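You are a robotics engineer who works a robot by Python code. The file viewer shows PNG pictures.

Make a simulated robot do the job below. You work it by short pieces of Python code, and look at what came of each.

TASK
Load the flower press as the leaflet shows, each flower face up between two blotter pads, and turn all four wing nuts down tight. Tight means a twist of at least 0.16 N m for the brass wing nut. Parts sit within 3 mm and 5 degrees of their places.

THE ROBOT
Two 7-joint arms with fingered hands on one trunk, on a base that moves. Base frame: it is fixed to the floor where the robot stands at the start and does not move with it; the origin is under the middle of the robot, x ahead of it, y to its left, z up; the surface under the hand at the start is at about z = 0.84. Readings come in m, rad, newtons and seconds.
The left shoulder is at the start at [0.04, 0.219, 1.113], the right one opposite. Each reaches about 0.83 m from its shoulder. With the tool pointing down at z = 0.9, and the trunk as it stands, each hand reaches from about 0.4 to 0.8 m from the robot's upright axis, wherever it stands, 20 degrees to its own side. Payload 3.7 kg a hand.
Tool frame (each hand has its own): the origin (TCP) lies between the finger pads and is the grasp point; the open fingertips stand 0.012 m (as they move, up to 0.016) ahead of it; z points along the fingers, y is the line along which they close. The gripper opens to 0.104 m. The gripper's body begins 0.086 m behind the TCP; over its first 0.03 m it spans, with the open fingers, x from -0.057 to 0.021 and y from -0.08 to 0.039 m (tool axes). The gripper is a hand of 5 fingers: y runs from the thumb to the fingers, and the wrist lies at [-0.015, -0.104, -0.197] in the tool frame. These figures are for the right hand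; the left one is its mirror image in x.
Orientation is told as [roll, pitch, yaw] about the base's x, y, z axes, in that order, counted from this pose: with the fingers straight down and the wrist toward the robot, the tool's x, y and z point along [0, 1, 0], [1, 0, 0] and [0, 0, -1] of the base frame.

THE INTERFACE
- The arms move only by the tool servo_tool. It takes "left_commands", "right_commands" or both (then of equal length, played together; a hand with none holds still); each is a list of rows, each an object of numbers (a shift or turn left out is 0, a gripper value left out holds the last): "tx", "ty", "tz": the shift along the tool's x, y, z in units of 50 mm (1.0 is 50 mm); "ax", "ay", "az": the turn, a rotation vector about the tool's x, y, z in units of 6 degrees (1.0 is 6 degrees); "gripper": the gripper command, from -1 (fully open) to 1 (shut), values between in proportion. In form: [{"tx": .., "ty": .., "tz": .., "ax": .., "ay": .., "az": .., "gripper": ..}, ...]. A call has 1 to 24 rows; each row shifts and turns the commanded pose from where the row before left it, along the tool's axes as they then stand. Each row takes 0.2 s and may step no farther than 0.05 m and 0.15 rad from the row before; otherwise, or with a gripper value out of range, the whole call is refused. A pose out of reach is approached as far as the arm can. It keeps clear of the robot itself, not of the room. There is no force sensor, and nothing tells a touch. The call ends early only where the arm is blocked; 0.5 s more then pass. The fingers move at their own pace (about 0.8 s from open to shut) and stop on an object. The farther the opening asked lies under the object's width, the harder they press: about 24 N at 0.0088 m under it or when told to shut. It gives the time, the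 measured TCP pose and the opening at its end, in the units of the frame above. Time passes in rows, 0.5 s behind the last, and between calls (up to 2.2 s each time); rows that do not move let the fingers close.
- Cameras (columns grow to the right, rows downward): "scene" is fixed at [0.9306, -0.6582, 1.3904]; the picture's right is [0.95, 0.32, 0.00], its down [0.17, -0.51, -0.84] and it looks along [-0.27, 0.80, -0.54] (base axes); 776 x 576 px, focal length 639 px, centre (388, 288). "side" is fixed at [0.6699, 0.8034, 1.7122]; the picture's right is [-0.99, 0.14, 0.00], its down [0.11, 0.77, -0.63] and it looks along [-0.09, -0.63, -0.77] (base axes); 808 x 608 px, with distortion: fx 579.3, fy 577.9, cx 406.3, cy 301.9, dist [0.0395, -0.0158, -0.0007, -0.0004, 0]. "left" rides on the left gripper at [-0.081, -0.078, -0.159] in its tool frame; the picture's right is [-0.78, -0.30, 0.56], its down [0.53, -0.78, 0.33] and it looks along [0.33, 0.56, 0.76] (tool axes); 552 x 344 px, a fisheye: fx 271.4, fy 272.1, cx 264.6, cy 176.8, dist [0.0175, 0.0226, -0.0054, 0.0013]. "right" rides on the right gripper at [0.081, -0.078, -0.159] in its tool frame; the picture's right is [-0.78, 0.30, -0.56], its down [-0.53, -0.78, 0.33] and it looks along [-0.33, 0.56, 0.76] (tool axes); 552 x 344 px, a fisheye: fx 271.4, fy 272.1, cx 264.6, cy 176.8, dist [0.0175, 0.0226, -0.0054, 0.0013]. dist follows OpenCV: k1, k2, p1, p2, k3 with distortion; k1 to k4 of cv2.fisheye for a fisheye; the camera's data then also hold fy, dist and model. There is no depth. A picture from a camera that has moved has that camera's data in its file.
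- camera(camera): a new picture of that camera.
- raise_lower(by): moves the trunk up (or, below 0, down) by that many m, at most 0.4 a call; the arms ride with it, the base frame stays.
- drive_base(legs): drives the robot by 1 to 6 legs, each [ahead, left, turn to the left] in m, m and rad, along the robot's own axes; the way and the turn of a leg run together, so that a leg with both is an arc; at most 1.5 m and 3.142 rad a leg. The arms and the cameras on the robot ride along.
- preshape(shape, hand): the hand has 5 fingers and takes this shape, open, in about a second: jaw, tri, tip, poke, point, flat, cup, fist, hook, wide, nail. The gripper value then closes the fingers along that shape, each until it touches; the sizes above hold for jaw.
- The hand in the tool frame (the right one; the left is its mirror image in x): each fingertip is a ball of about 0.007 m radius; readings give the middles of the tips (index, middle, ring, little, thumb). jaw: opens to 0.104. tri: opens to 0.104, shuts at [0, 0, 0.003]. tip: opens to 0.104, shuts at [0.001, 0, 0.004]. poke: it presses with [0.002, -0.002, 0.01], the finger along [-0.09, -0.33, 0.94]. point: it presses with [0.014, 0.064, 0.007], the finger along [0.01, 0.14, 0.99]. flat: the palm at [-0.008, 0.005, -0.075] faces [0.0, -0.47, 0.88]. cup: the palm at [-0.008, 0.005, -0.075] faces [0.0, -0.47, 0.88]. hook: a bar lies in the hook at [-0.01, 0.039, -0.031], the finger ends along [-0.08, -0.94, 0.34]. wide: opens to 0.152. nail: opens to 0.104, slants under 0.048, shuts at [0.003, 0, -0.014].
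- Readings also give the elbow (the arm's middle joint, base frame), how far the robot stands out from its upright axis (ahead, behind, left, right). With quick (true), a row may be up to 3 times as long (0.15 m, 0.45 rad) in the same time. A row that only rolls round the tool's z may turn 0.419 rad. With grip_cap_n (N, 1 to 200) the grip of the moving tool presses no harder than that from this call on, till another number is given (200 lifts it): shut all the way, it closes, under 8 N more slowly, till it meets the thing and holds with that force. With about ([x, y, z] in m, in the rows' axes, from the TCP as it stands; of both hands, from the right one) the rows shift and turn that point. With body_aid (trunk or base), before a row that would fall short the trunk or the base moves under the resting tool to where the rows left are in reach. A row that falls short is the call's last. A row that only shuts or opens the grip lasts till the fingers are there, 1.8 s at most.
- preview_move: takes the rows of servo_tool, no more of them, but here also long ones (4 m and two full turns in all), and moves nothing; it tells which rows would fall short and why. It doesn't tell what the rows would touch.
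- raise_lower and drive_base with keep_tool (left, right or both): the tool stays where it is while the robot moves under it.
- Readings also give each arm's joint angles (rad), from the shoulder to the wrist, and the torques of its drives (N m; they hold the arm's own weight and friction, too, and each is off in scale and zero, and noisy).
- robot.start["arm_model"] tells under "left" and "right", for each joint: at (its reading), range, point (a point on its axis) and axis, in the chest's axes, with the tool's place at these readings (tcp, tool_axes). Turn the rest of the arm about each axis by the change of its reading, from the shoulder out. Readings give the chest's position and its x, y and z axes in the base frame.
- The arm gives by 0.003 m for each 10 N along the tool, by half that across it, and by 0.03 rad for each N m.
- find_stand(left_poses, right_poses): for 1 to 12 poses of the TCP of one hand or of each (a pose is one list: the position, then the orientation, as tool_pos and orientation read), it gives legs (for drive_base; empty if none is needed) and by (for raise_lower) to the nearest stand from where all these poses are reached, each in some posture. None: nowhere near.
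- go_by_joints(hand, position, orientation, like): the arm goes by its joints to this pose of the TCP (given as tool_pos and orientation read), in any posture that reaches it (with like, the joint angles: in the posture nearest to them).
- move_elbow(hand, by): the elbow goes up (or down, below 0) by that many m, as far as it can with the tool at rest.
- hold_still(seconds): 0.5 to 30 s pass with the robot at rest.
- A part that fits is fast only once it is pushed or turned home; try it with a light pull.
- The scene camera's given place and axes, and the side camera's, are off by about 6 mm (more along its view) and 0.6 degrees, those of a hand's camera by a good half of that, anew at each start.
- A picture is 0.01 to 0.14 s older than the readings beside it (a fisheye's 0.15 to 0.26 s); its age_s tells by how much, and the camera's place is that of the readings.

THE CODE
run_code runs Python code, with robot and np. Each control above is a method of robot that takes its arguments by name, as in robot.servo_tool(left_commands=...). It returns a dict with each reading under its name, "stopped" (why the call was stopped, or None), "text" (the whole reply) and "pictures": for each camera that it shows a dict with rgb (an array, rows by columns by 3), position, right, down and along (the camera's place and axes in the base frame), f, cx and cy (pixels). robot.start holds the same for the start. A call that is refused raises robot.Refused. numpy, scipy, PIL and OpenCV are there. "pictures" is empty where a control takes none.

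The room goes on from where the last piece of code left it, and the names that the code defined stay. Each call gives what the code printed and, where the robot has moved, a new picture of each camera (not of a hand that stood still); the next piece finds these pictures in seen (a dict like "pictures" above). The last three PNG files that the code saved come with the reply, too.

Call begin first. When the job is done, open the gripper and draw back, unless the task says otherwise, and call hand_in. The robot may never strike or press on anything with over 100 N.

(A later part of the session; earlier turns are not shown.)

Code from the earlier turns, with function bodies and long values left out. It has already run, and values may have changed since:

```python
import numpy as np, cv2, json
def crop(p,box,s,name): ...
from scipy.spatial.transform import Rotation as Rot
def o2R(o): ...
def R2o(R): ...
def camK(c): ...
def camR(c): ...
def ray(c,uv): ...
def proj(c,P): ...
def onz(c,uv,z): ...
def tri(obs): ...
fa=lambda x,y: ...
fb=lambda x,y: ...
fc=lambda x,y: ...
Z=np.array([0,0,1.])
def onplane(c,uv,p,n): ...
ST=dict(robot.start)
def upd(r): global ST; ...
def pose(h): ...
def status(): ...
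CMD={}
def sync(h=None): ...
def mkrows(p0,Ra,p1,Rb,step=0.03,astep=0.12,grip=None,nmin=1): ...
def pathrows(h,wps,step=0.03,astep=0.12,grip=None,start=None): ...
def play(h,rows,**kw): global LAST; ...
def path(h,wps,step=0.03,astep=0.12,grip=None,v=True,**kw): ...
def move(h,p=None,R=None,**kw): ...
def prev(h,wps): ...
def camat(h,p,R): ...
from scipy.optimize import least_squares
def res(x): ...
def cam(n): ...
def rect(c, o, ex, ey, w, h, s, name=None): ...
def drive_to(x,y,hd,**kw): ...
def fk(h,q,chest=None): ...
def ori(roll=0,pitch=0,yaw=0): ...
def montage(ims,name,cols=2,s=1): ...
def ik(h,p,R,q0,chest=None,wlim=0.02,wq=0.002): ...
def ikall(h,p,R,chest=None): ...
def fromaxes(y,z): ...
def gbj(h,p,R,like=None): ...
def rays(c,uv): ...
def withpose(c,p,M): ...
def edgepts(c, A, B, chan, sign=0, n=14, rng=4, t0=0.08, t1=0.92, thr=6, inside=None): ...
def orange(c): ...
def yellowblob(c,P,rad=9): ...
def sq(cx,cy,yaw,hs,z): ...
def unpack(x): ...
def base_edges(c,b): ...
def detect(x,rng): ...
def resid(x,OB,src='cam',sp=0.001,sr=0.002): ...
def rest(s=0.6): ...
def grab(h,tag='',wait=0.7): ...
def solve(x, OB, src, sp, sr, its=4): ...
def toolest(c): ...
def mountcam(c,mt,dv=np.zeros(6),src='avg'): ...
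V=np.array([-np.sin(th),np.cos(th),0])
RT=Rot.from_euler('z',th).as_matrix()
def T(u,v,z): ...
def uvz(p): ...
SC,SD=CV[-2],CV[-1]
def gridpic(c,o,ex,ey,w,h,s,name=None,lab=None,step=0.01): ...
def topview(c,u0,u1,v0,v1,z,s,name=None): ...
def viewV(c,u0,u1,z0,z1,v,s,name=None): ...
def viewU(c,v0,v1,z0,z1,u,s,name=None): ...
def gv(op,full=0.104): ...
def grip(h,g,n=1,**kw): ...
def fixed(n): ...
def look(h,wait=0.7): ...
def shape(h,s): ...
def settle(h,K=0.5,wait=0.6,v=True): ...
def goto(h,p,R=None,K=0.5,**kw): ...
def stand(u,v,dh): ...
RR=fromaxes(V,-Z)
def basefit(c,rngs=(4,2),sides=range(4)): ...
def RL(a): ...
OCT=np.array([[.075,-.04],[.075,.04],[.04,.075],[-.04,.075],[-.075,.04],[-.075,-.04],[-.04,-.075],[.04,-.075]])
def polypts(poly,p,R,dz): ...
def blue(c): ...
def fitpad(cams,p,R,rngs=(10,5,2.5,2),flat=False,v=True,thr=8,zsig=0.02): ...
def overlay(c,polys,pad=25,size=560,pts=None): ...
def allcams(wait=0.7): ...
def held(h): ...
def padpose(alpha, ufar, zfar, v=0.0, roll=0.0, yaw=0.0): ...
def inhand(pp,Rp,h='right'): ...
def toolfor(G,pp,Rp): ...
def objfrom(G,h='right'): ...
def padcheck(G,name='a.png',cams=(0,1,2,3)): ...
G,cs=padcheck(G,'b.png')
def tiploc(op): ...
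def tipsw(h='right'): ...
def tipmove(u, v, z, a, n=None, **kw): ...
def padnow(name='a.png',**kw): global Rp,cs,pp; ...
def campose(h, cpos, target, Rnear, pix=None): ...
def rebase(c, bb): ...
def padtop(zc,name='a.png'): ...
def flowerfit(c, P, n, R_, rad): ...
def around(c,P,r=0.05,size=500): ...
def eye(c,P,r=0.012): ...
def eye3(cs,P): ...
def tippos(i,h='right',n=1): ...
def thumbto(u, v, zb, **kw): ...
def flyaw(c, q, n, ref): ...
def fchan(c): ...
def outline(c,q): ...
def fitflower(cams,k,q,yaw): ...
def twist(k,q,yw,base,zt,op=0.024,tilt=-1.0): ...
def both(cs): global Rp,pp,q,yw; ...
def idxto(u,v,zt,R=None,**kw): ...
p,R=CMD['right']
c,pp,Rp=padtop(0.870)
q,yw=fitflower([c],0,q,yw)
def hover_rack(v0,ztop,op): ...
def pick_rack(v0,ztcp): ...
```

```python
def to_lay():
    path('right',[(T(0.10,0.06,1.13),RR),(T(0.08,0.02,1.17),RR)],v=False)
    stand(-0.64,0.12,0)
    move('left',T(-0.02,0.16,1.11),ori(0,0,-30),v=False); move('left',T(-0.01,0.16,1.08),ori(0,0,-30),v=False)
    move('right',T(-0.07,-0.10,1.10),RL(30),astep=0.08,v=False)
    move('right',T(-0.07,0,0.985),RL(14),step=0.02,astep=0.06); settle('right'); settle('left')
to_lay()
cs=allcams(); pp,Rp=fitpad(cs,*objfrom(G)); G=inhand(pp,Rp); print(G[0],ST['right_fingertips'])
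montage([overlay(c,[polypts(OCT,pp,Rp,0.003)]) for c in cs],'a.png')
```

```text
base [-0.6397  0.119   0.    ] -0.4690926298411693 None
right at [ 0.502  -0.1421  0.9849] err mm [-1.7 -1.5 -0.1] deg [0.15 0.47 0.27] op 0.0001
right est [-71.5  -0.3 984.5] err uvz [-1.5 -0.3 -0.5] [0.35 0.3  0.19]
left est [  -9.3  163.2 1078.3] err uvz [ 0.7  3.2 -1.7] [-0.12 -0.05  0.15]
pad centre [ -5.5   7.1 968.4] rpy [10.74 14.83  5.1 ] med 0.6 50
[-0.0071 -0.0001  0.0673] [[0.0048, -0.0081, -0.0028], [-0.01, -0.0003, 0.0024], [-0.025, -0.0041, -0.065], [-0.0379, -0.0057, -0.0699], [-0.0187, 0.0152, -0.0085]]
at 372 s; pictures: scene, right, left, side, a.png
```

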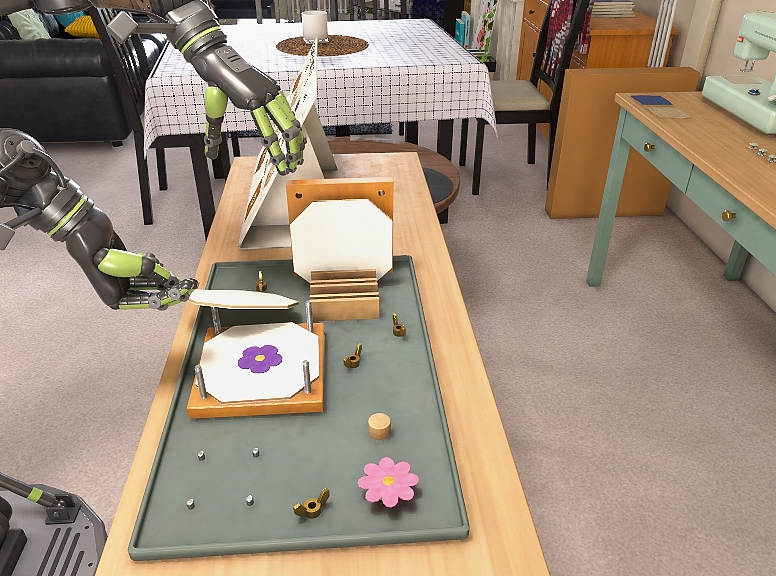

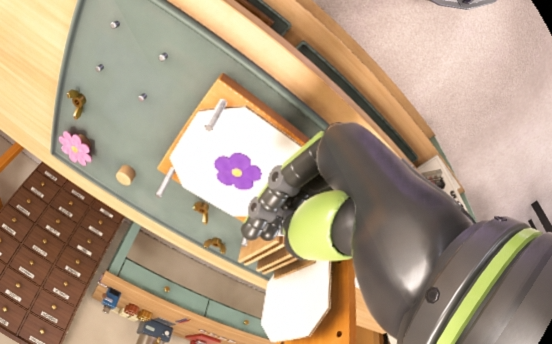

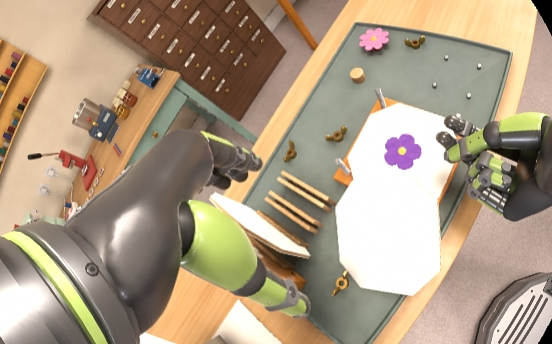

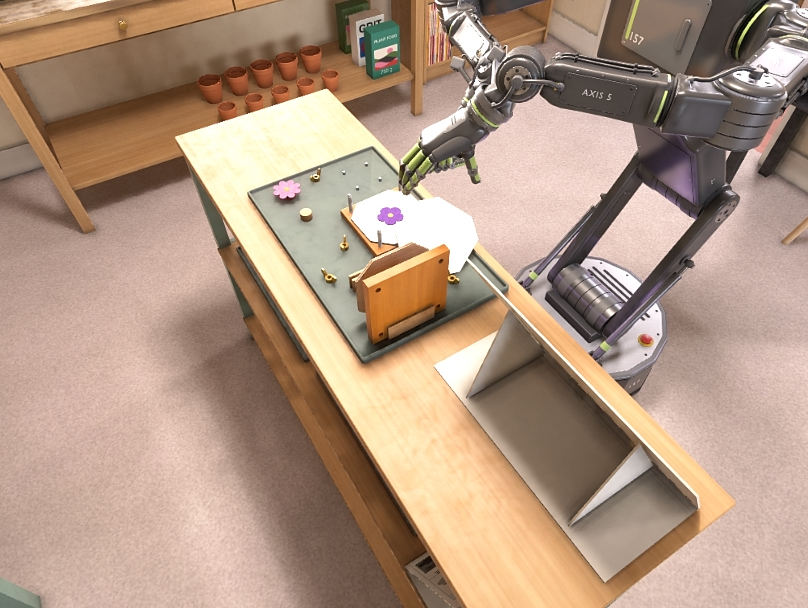

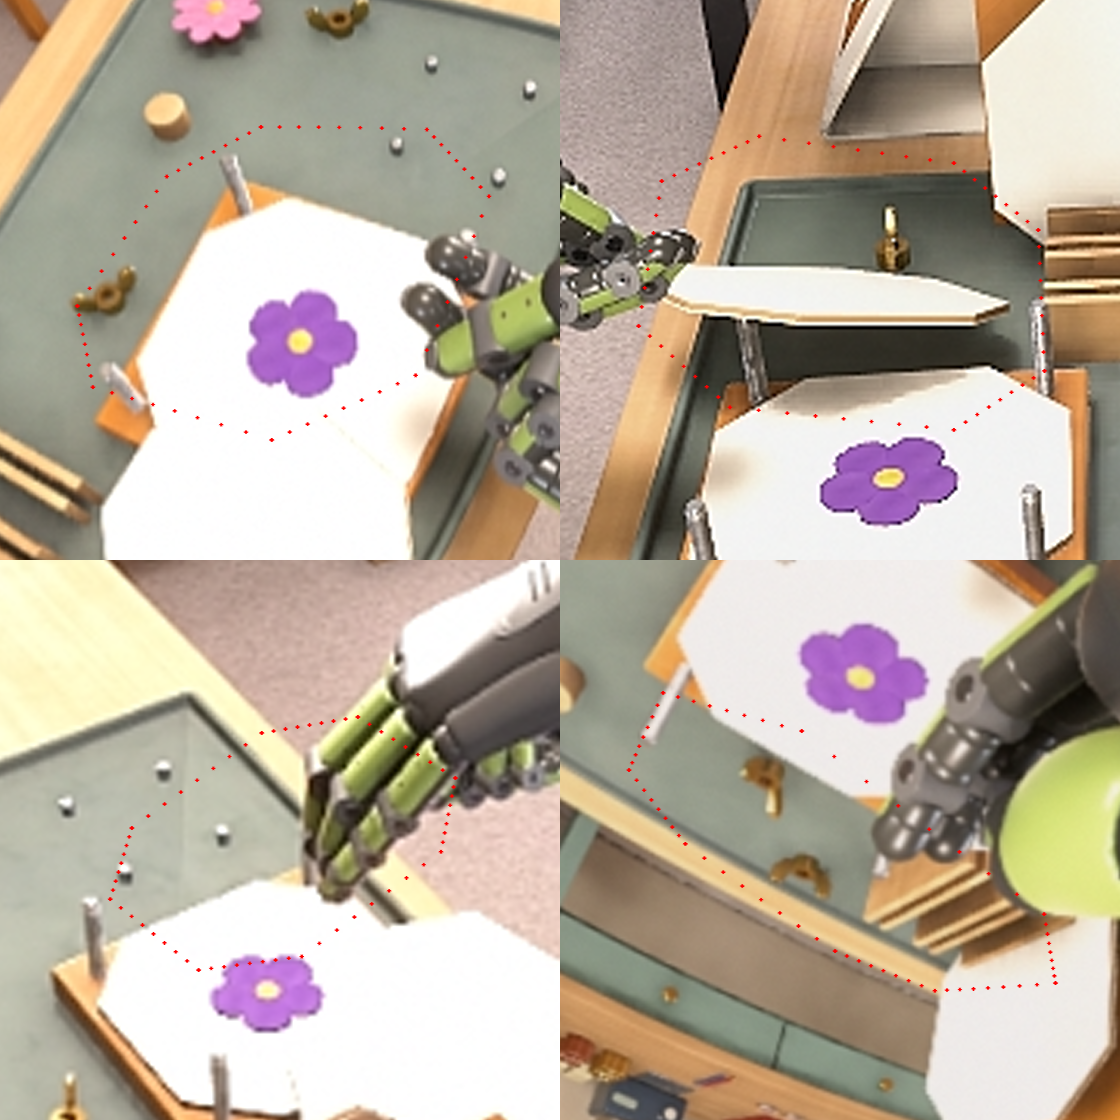

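```python
cl,csn,csd=cs[0],cs[1],cs[2]
crop(cl,(310,110,490,320),5,'a.png'); crop(csn,(170,250,340,350),6,'b.png'); crop(csd,(360,170,500,300),7,'c.png')
q,yw=fitflower([cl,csn,csd],0,q,yw); basefit(csn)
```

```text
flower [ 0.2 -0.2] yaw 4.5 n 267
base offset mm [-0.4 -0.1] deg -0.24 edges [(1, 10), (2, 12), (3, 12)] med 0.14
at 372 s; pictures: a.png, b.png, c.png
```

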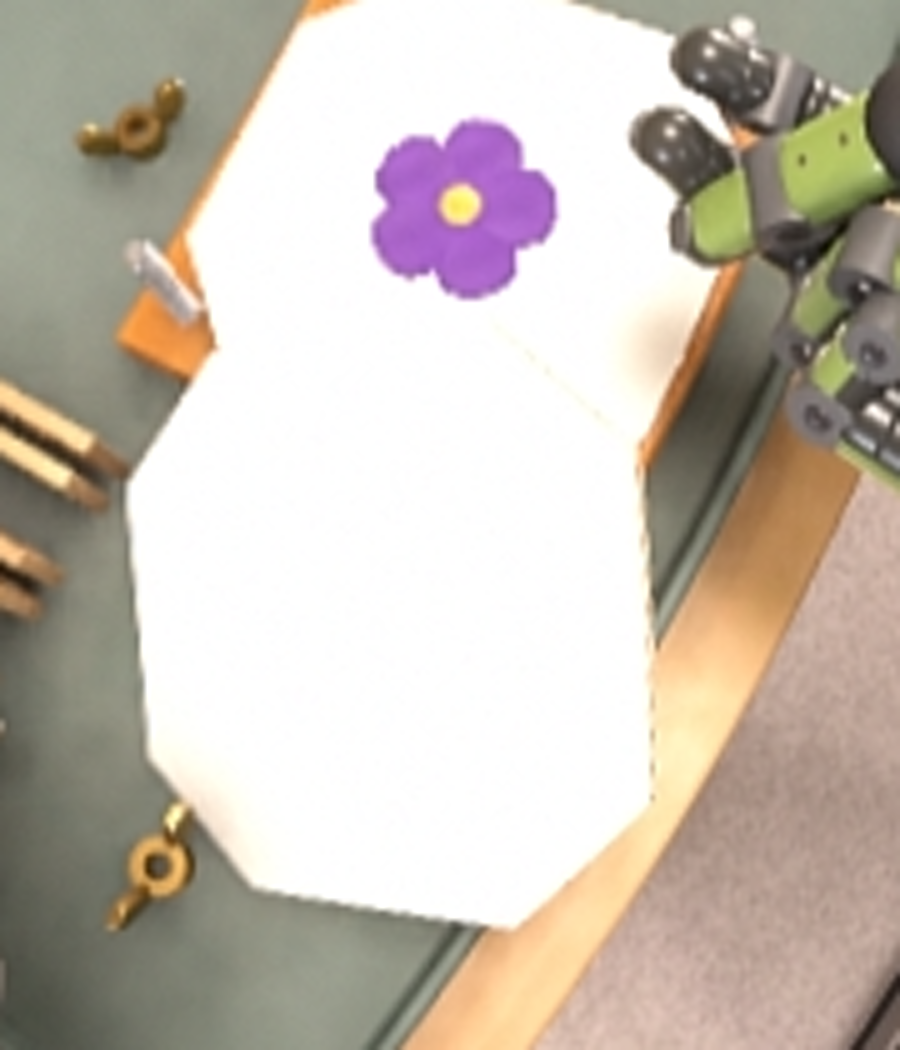

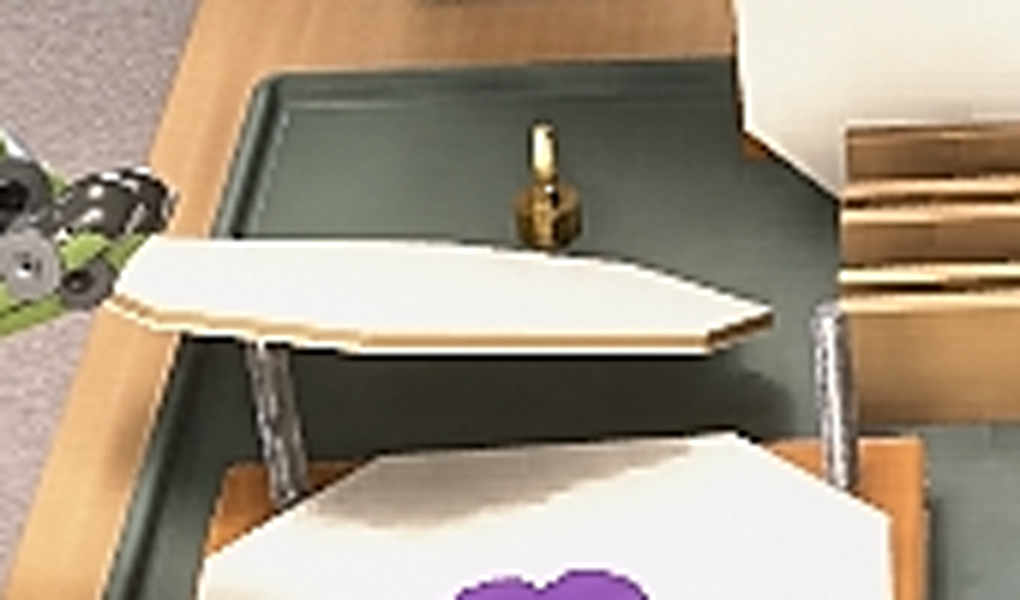

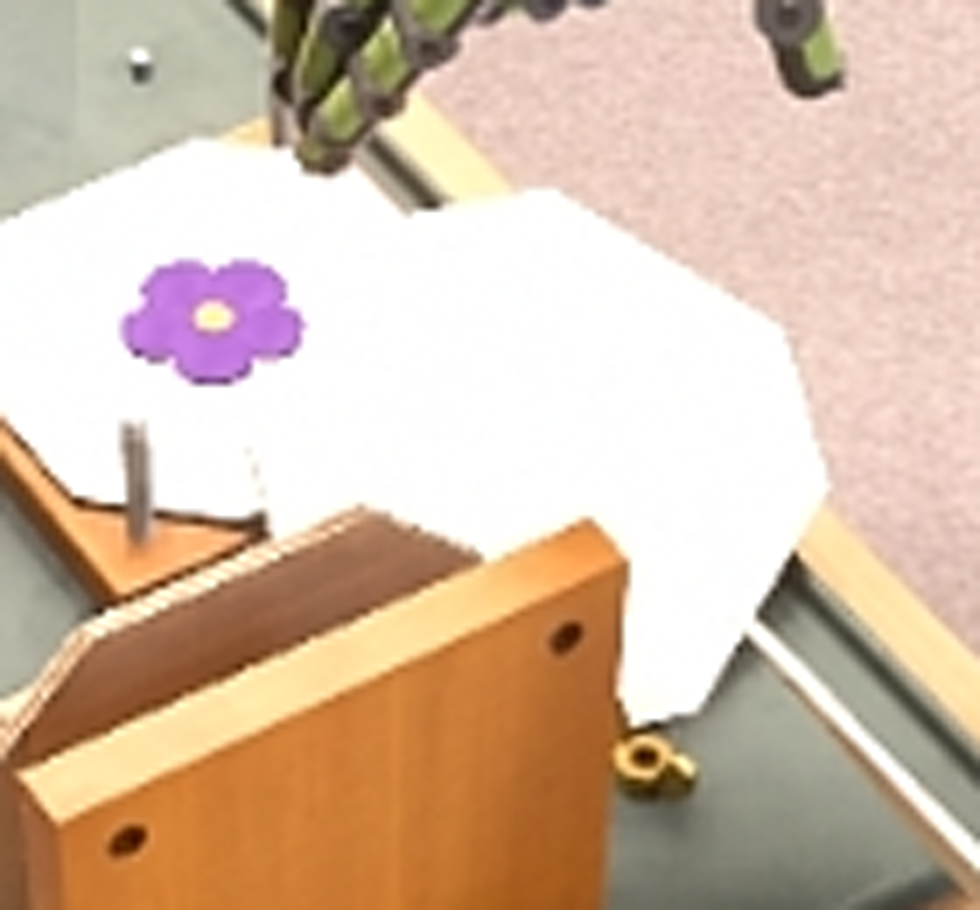

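```python
px=lambda x,y:(310+(x+.5)/5-.5,110+(y+.5)/5-.5)
# OCT order: 0(+,-40) 1(+,+40) 2(+40,+) 3(-40,+) 4(-,+40) 5(-,-40) 6(-40,-) 7(+40,-)
cor={5:px(637,448),4:px(652,797),3:px(514,925),2:px(250,885),1:px(148,752),0:px(127,485),6:px(495,322)}
def f(y):
    Q=polypts(OCT,T(*y[:3]),RT@Rot.from_euler('xyz',y[3:]).as_matrix(),0.003); return np.concatenate([proj(cl,Q[i])[0]-cor[i] for i in cor])
s=least_squares(f,[-0.04,0.12,0.89,-0.4,0,0.4]); print(s.x,s.cost)
pp2,Rp2=fitpad([cl,csn,csd],T(*s.x[:3]),RT@Rot.from_euler('xyz',s.x[3:]).as_matrix(),rngs=(5,3,2))
print((uvz(polypts(OCT,pp2,Rp2,-0.003))*1e3).round(1)); print('normal',RT.T@Rp2[:,2])
print('bolt top in pad frame',Rp2.T@(T(-0.062,0.062,0.9145)-pp2))
montage([overlay(c,[polypts(OCT,pp2,Rp2,0.003)]) for c in (cl,csn,csd)],'a.png',cols=3)
print('nut D',uvz(tri([(cl,px(158,865)),(csd,(360+645/7,170+757/7))])[0]), uvz(tri([(SC,fa(421,373)),(SD,fb(886,585))])[0]))
```

```text
[-0.0392  0.1156  0.8821 -0.3293  0.2935  0.4619] 2.2607073081122344
pad centre [-40.  116.3 887.8] rpy [-20.41  18.89  25.63] med 0.38 139
[[  43.9  113.8  874.1]
 [   3.3  177.5  847.7]
 [ -44.3  191.   847.5]
 [-112.5  158.3  873.4]
 [-124.6  116.1  896.3]
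 [ -84.1   52.4  922.7]
 [ -36.4   38.8  922.9]
 [  31.8   71.6  897. ]]
normal [0.1227 0.4456 0.8868]
bolt top in pad frame [-0.0496 -0.0408 -0.0032]
nut D [-0.019   0.2044  0.8569] [-0.019   0.1999  0.8584]
at 372 s; pictures: a.png
```

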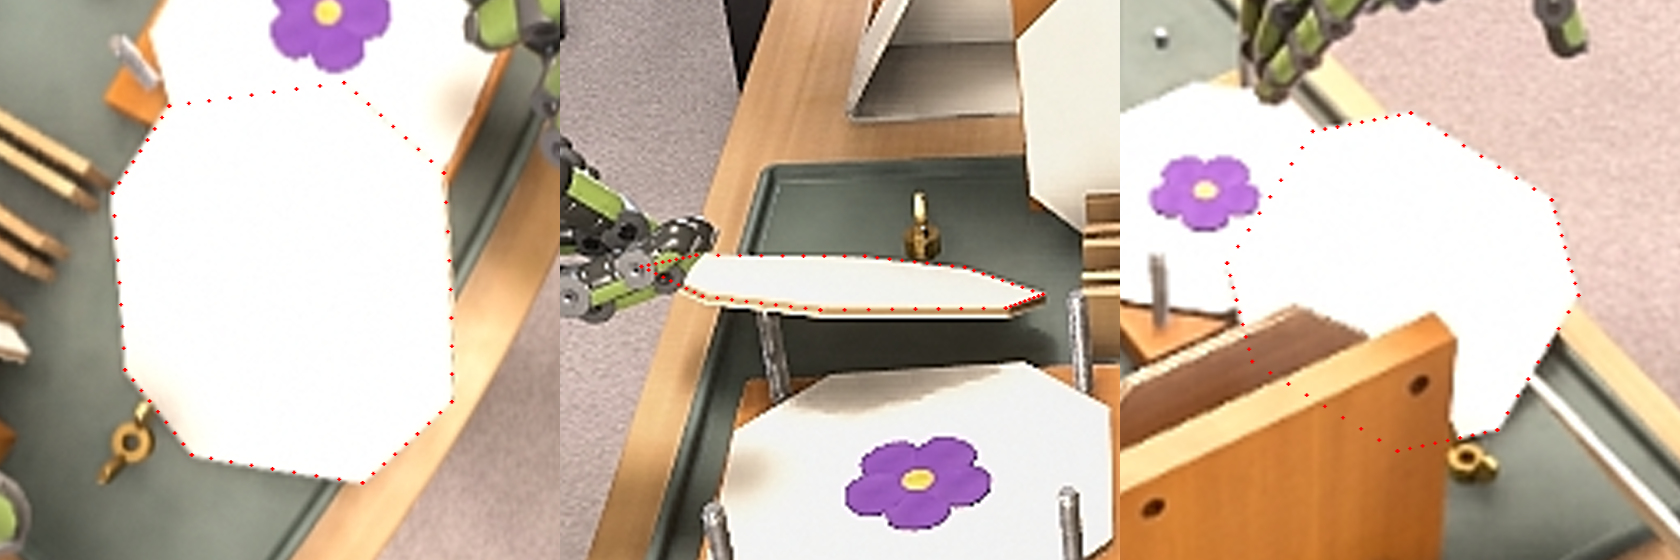

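```python
move('right',T(-0.13,-0.02,1.04),RL(14))
grip('right',-1); shape('right','jaw'); grip('right',gv(0.026)); rest(); print(ST['right_fingertips'])
Rg=np.array([-Rp2[:,1],-Rp2[:,2],Rp2[:,0]]).T
pg=pp2-Rp2[:,0]*(0.075-0.0065)-Rp2[:,1]*0.002
print(uvz(pg),np.linalg.det(Rg))
prev('right',[(pg-Rg[:,2]*0.04+Z*0.04,Rg),(pg-Rg[:,2]*0.03,Rg),(pg,Rg)]);
```

```text
right at [ 0.4581 -0.1832  1.0404] err mm [ 1.4 -0.4  0.4] deg [-0.04 -0.24 -0.07] op 0.0001
opening 0.1027 [ 0.0071  0.0547  0.0041 -0.0088  0.0593  0.0036 -0.0252 -0.0068 -0.0554 -0.0358 -0.008  -0.062  -0.0004 -0.0602  0.0021]
jaw 0.1027 [ 0.0057  0.0563  0.0041 -0.0099  0.0582  0.0039 -0.028   0.0517  0.0029 -0.0442  0.0506 -0.015  -0.0004 -0.0602  0.0021]
opening 0.0265 [ 0.0056  0.017   0.0034 -0.0119  0.0188  0.0026 -0.0274  0.0209 -0.0003 -0.0433  0.0231 -0.0125  0.0013 -0.0156  0.0016]
[[0.0063, 0.0197, 0.0042], [-0.0114, 0.0198, 0.0041], [-0.0274, 0.0209, -0.0003], [-0.0433, 0.0231, -0.0125], [-0.0007, -0.0209, 0.0036]]
[-0.0974  0.0866  0.9107] 0.9999999999999997
every row is in reach
right fingertips at the last pose, as now bent (base frame): [[0.453, -0.081, 0.893], [0.439, -0.072, 0.888], [0.424, -0.067, 0.883], [0.405, -0.068, 0.88], [0.445, -0.06, 0.928]]
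at 379 s; pictures: scene, right, side
```

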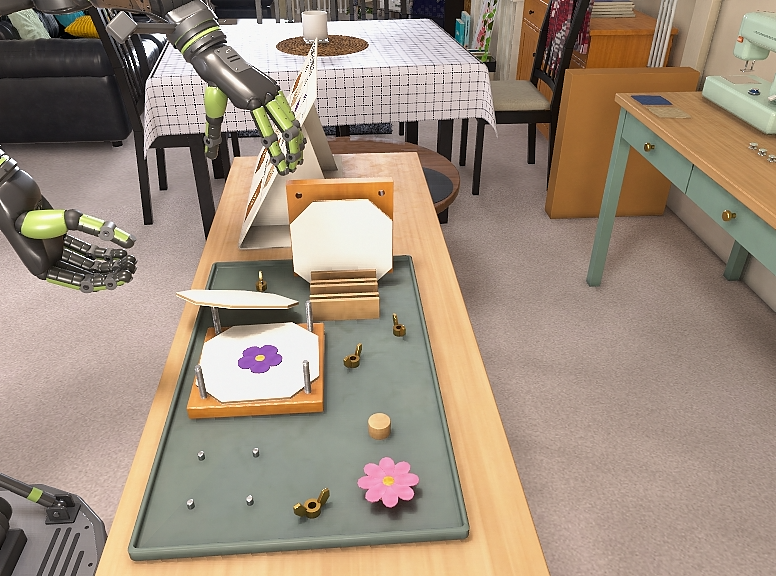

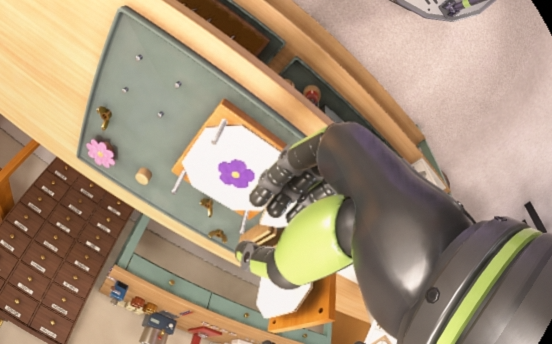

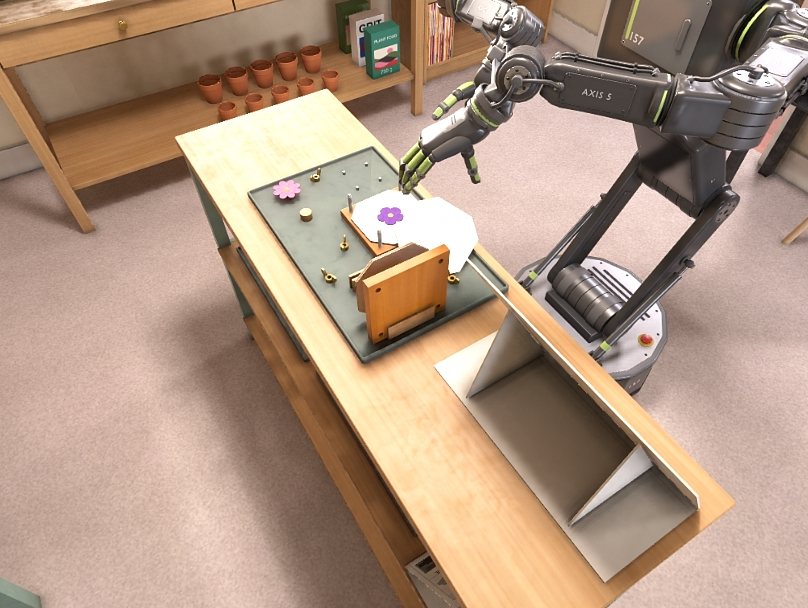

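```python
move('right',pg-Rg[:,2]*0.05+Z*0.04,Rg,step=0.02,astep=0.08,v=False)
goto('right',pg-Rg[:,2]*0.03,Rg,step=0.01)
cs=allcams(); pp2,Rp2=fitpad(cs,pp2,Rp2,rngs=(4,2.5,2)); Gx=inhand(pp2,Rp2); print(Gx[0],Gx[1])
montage([overlay(c,[polypts(OCT,pp2,Rp2,0.003)],pad=45) for c in cs],'a.png')
```

```text
right est [-121.8   74.5  921. ] err uvz [1.2 0.1 0.6] [-0.03 -0.09  0.01]
pad centre [-39.7 116.6 888.7] rpy [-20.74  19.38  26.07] med 0.27 210
[-0.002  -0.0007  0.0983] [[-0.01   -0.9999 -0.0081]
 [ 0.0059  0.008  -1.    ]
 [ 0.9999 -0.0101  0.0058]]
at 385 s; pictures: scene, right, side, a.png
```

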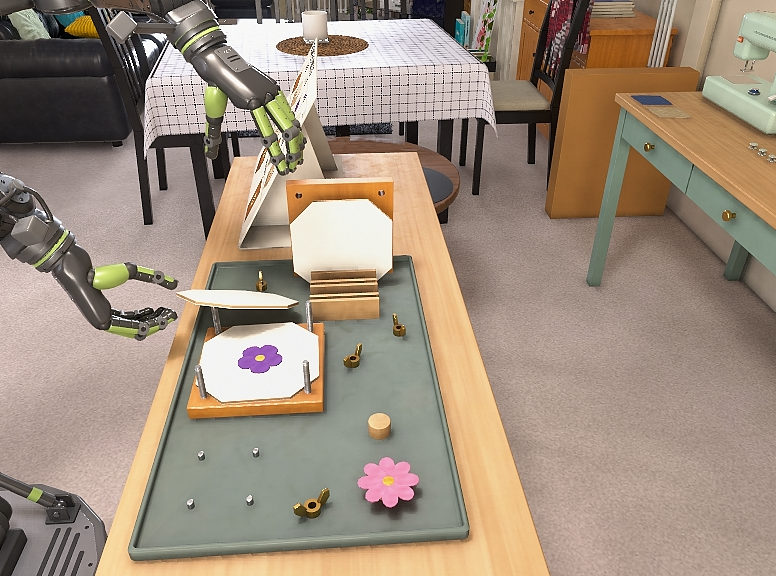

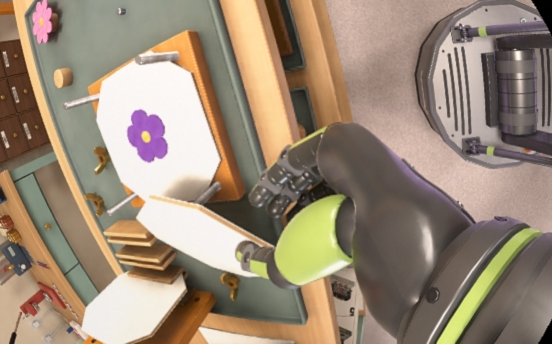

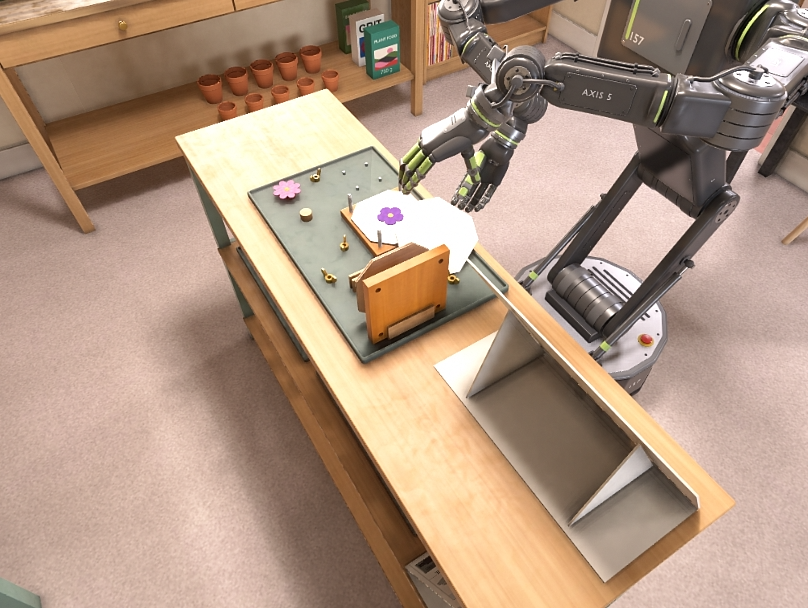

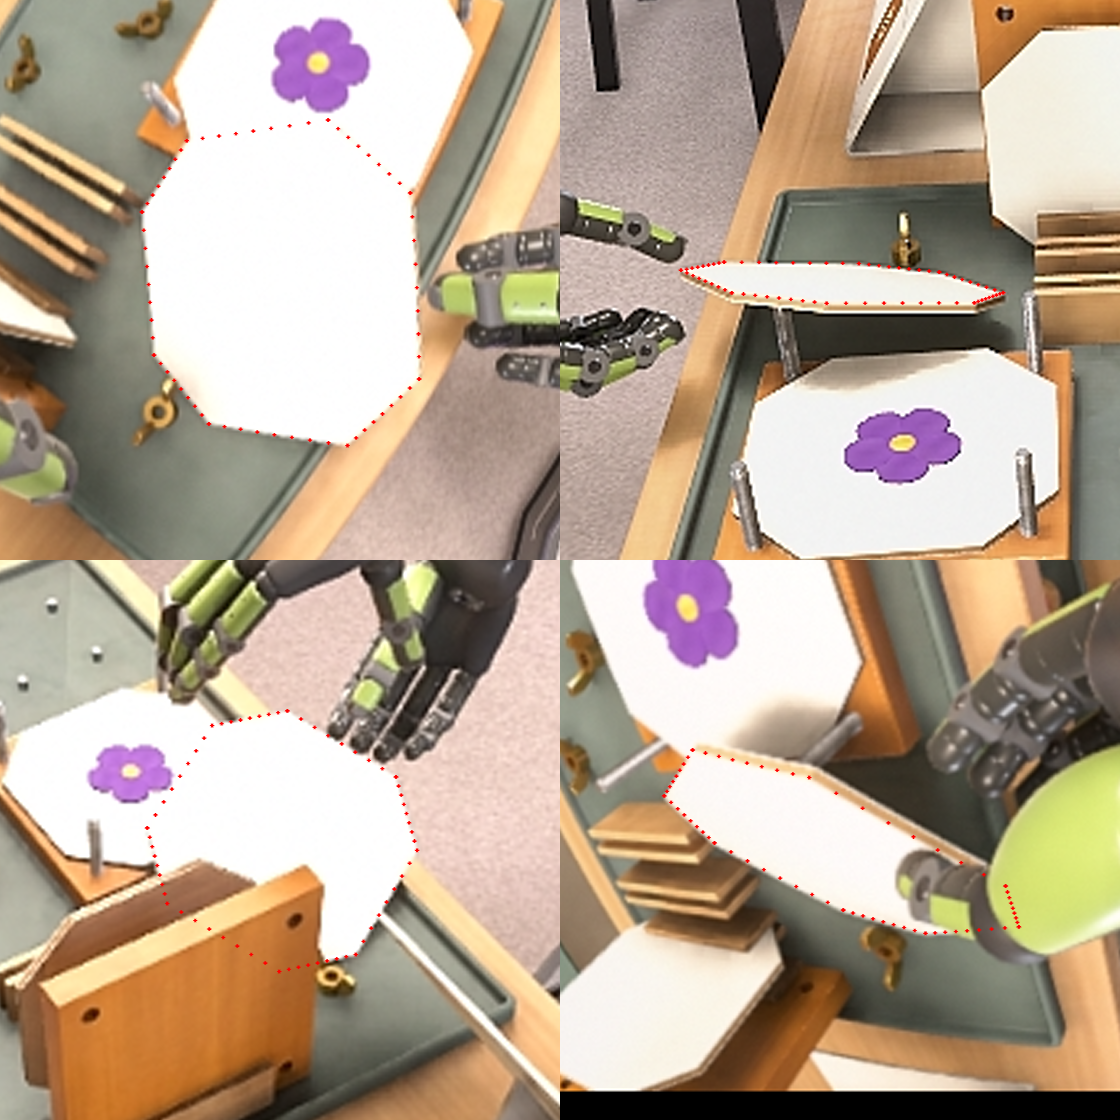

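```python
Rg=np.array([-Rp2[:,1],-Rp2[:,2],Rp2[:,0]]).T
pg=pp2-Rp2[:,0]*(0.075-0.006)
move('right',pg,Rg,step=0.005)
play('right',[{'gripper':gv(0.014)}]); grip('right',1,grip_cap_n=14); rest(); print(ST['right_fingertips'])
G=inhand(pp2,Rp2)
move('right',pg+Z*0.012,Rg,step=0.003)
G,cs=padcheck(G); print(G[0],np.degrees(Rot.from_matrix(G[1]@Gx[1].T).as_rotvec()),ST['right_fingertips'])
```

```text
right at [ 0.4421 -0.0708  0.9102] err mm [-0.7  0.3 -1.4] deg [ 0.07 -0.27 -0.06] op 0.0265
opening 0.0017 [ 0.0062  0.0066  0.0042 -0.0114  0.0061  0.0029 -0.0284  0.0042  0.0011 -0.0425  0.0041 -0.0116  0.0002 -0.0088  0.0023]
[[0.0046, 0.0059, 0.0033], [-0.0114, 0.0061, 0.0029], [-0.0284, 0.0042, 0.0011], [-0.0433, 0.0034, -0.0117], [0.0002, -0.0088, 0.0023]]
right at [ 0.4425 -0.0718  0.9234] err mm [-0.3 -0.7 -0.2] deg [-0.13 -0.05 -0.  ] op 0.0002
pad centre [-38.8 119.9 900.6] rpy [-11.77  18.16  28.59] med 0.38 206
far lower edge [ 23.3 153.  874.4] tool [-98.2  88.  923.6] [-97.5  87.7 922.9]
[-0.0022 -0.0015  0.0712] [ 2.1261 -1.3563  8.6349] [[0.0065, 0.0071, 0.0044], [-0.0114, 0.0048, 0.0023], [-0.0286, 0.0025, 0.0002], [-0.0433, 0.0034, -0.0117], [0.0008, -0.0083, 0.0023]]
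at 392 s; pictures: scene, right, side, a.png
```

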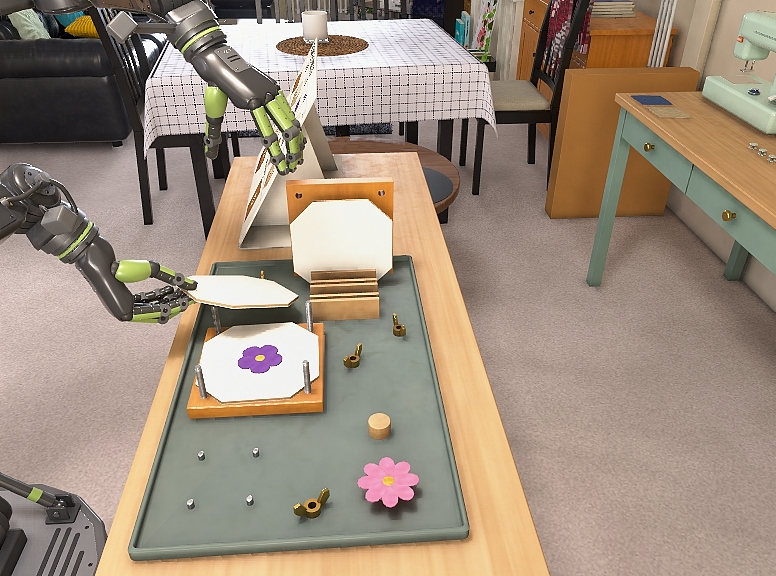

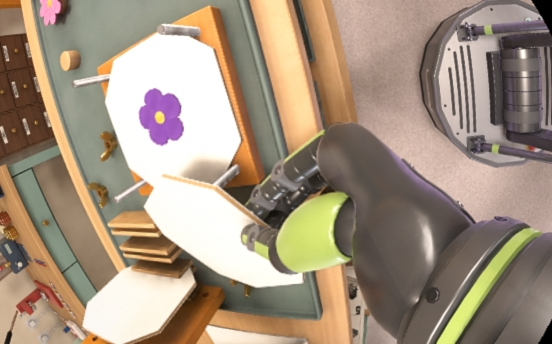

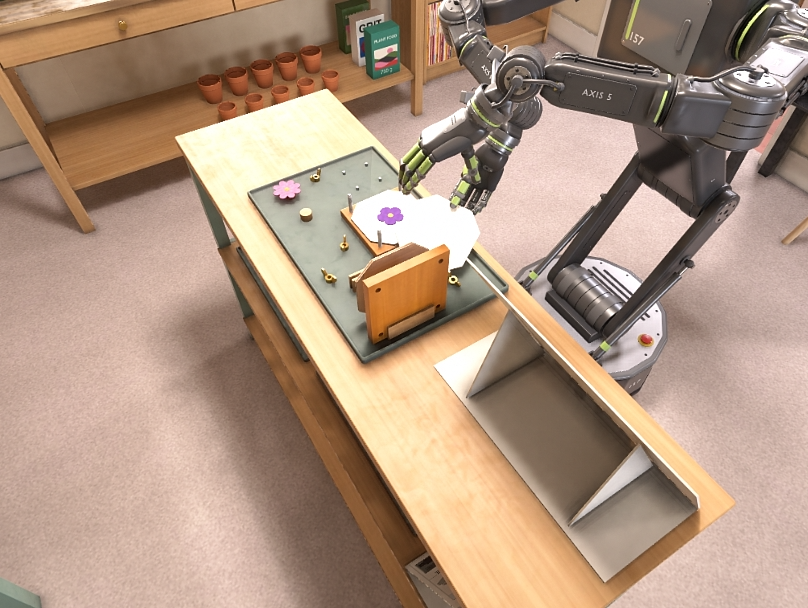

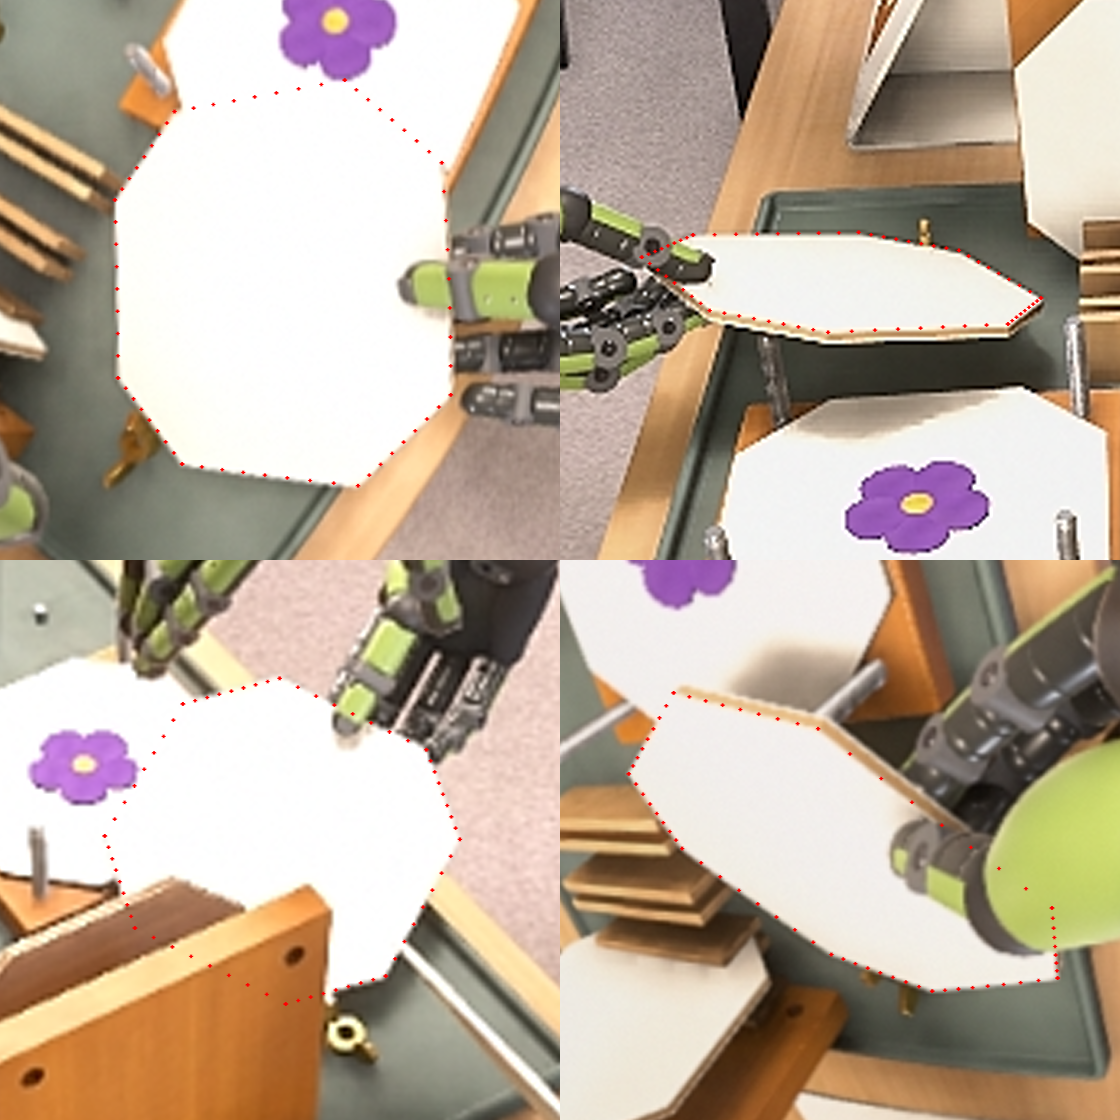

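```python
p,R=CMD['right']; move('right',p+Z*0.06,R,step=0.012,v=False)
AL=13.5
goto('right',*toolfor(G,*padpose(AL,0.0720,0.926)),step=0.012,astep=0.05)
G,cs=padcheck(G); print(G[0],ST['right_fingertips'])
```

```text
right est [-69.2   1.6 964.4] err uvz [0.1 1.3 0.5] [-0.09 -0.15  0.11]
pad centre [ -0.6   2.1 947.2] rpy [ 0.12 13.99 -0.2 ] med 0.34 240
far lower edge [ 71.4   1.9 926.2] tool [-69.2   0.6 964.1] [-69.2   1.6 964.3]
[-0.0037 -0.0022  0.0705] [[0.0059, 0.0061, 0.0036], [-0.0107, 0.0057, 0.0025], [-0.0286, 0.0025, 0.0002], [-0.0433, 0.0034, -0.0117], [0.0003, -0.0092, 0.0032]]
at 399 s; pictures: scene, right, side, a.png
```

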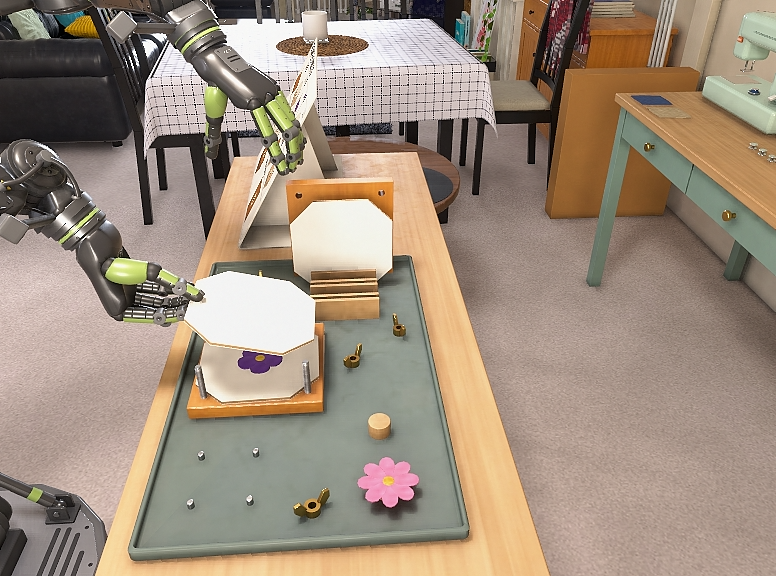

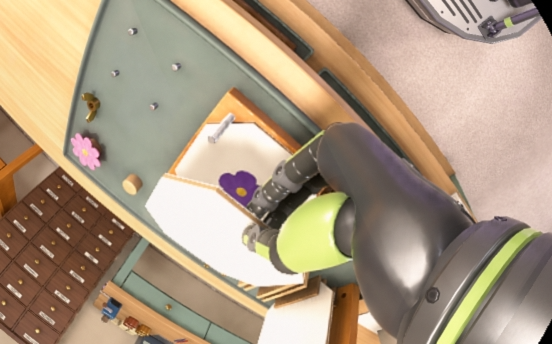

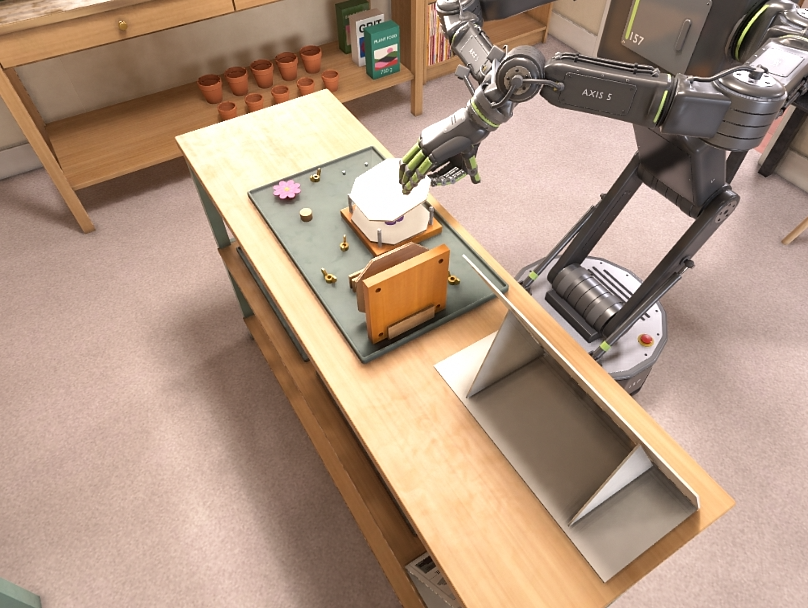

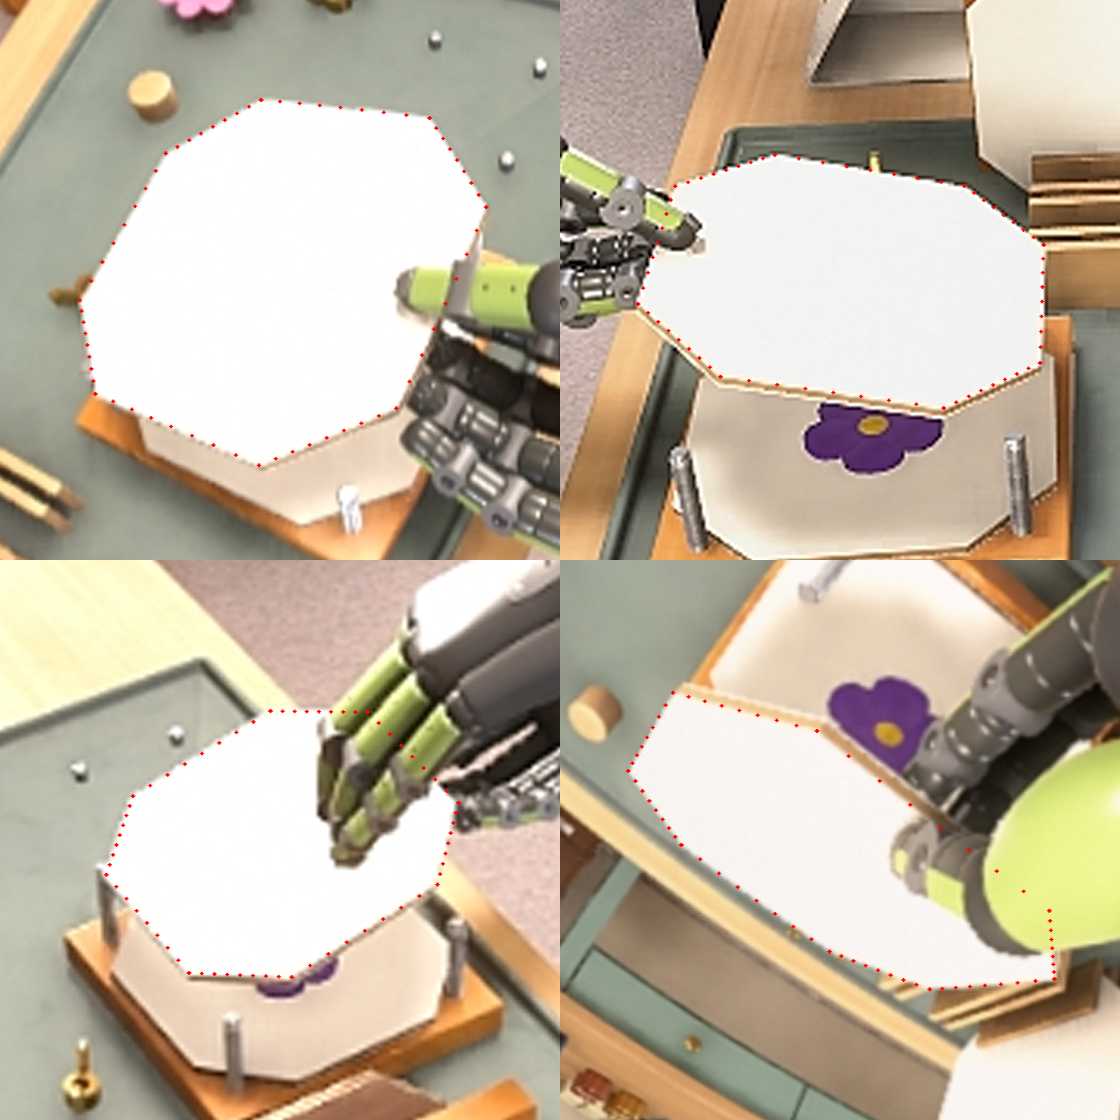

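```python
move('right',*toolfor(G,*padpose(AL,0.0720,0.926,0.0008)),v=False)
move('right',*toolfor(G,*padpose(AL,0.0720,0.893,0.0008)),step=0.005); settle('right',0.3)
G,cs=padcheck(G); print(G[0])
move('right',*toolfor(G,*padpose(AL,0.0720,0.893,0.0003)),v=False)
move('right',*toolfor(G,*padpose(AL,0.0720,0.877,0.0003)),step=0.003); settle('right',0.3)
G,cs=padcheck(G); print(G[0],ST['right_fingertips'])
```

```text
right at [ 0.5026 -0.1415  0.9288] err mm [-2.4 -0.5 -0.9] deg [-0.01  0.02 -0.17] op 0.0
right est [-69.9  -0.8 929.7] err uvz [-0.9  0.1  0. ] [ 0.03 -0.03 -0.16]
pad centre [ -0.4  -0.  912.6] rpy [-0.32 13.31 -0.33] med 0.37 243
far lower edge [ 71.9  -0.5 892.4] tool [-69.3  -0.9 929.7] [-69.9  -1.  929.8]
[-0.0031 -0.0013  0.0709]
right at [ 0.5057 -0.1421  0.9144] err mm [ 0.7 -1.  -0.3] deg [-0.14 -0.34  0.09] op 0.0
right est [-68.3  -2.1 915.7] err uvz [ 0.8 -1.1  0.9] [-0.26 -0.19  0.12]
pad centre [  0.6  -2.4 898.1] rpy [-4.14 14.07 -1.  ] med 0.65 239
far lower edge [ 72.6  -3.9 877. ] tool [-68.8  -1.3 915. ] [-68.2  -2.1 915.7]
[-0.0007 -0.0015  0.0714] [[0.0071, 0.0055, 0.0036], [-0.0112, 0.0063, 0.004], [-0.0283, 0.0039, 0.001], [-0.0433, 0.0034, -0.0117], [0.0007, -0.0092, 0.0036]]
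at 406 s; pictures: scene, right, side, a.png
```

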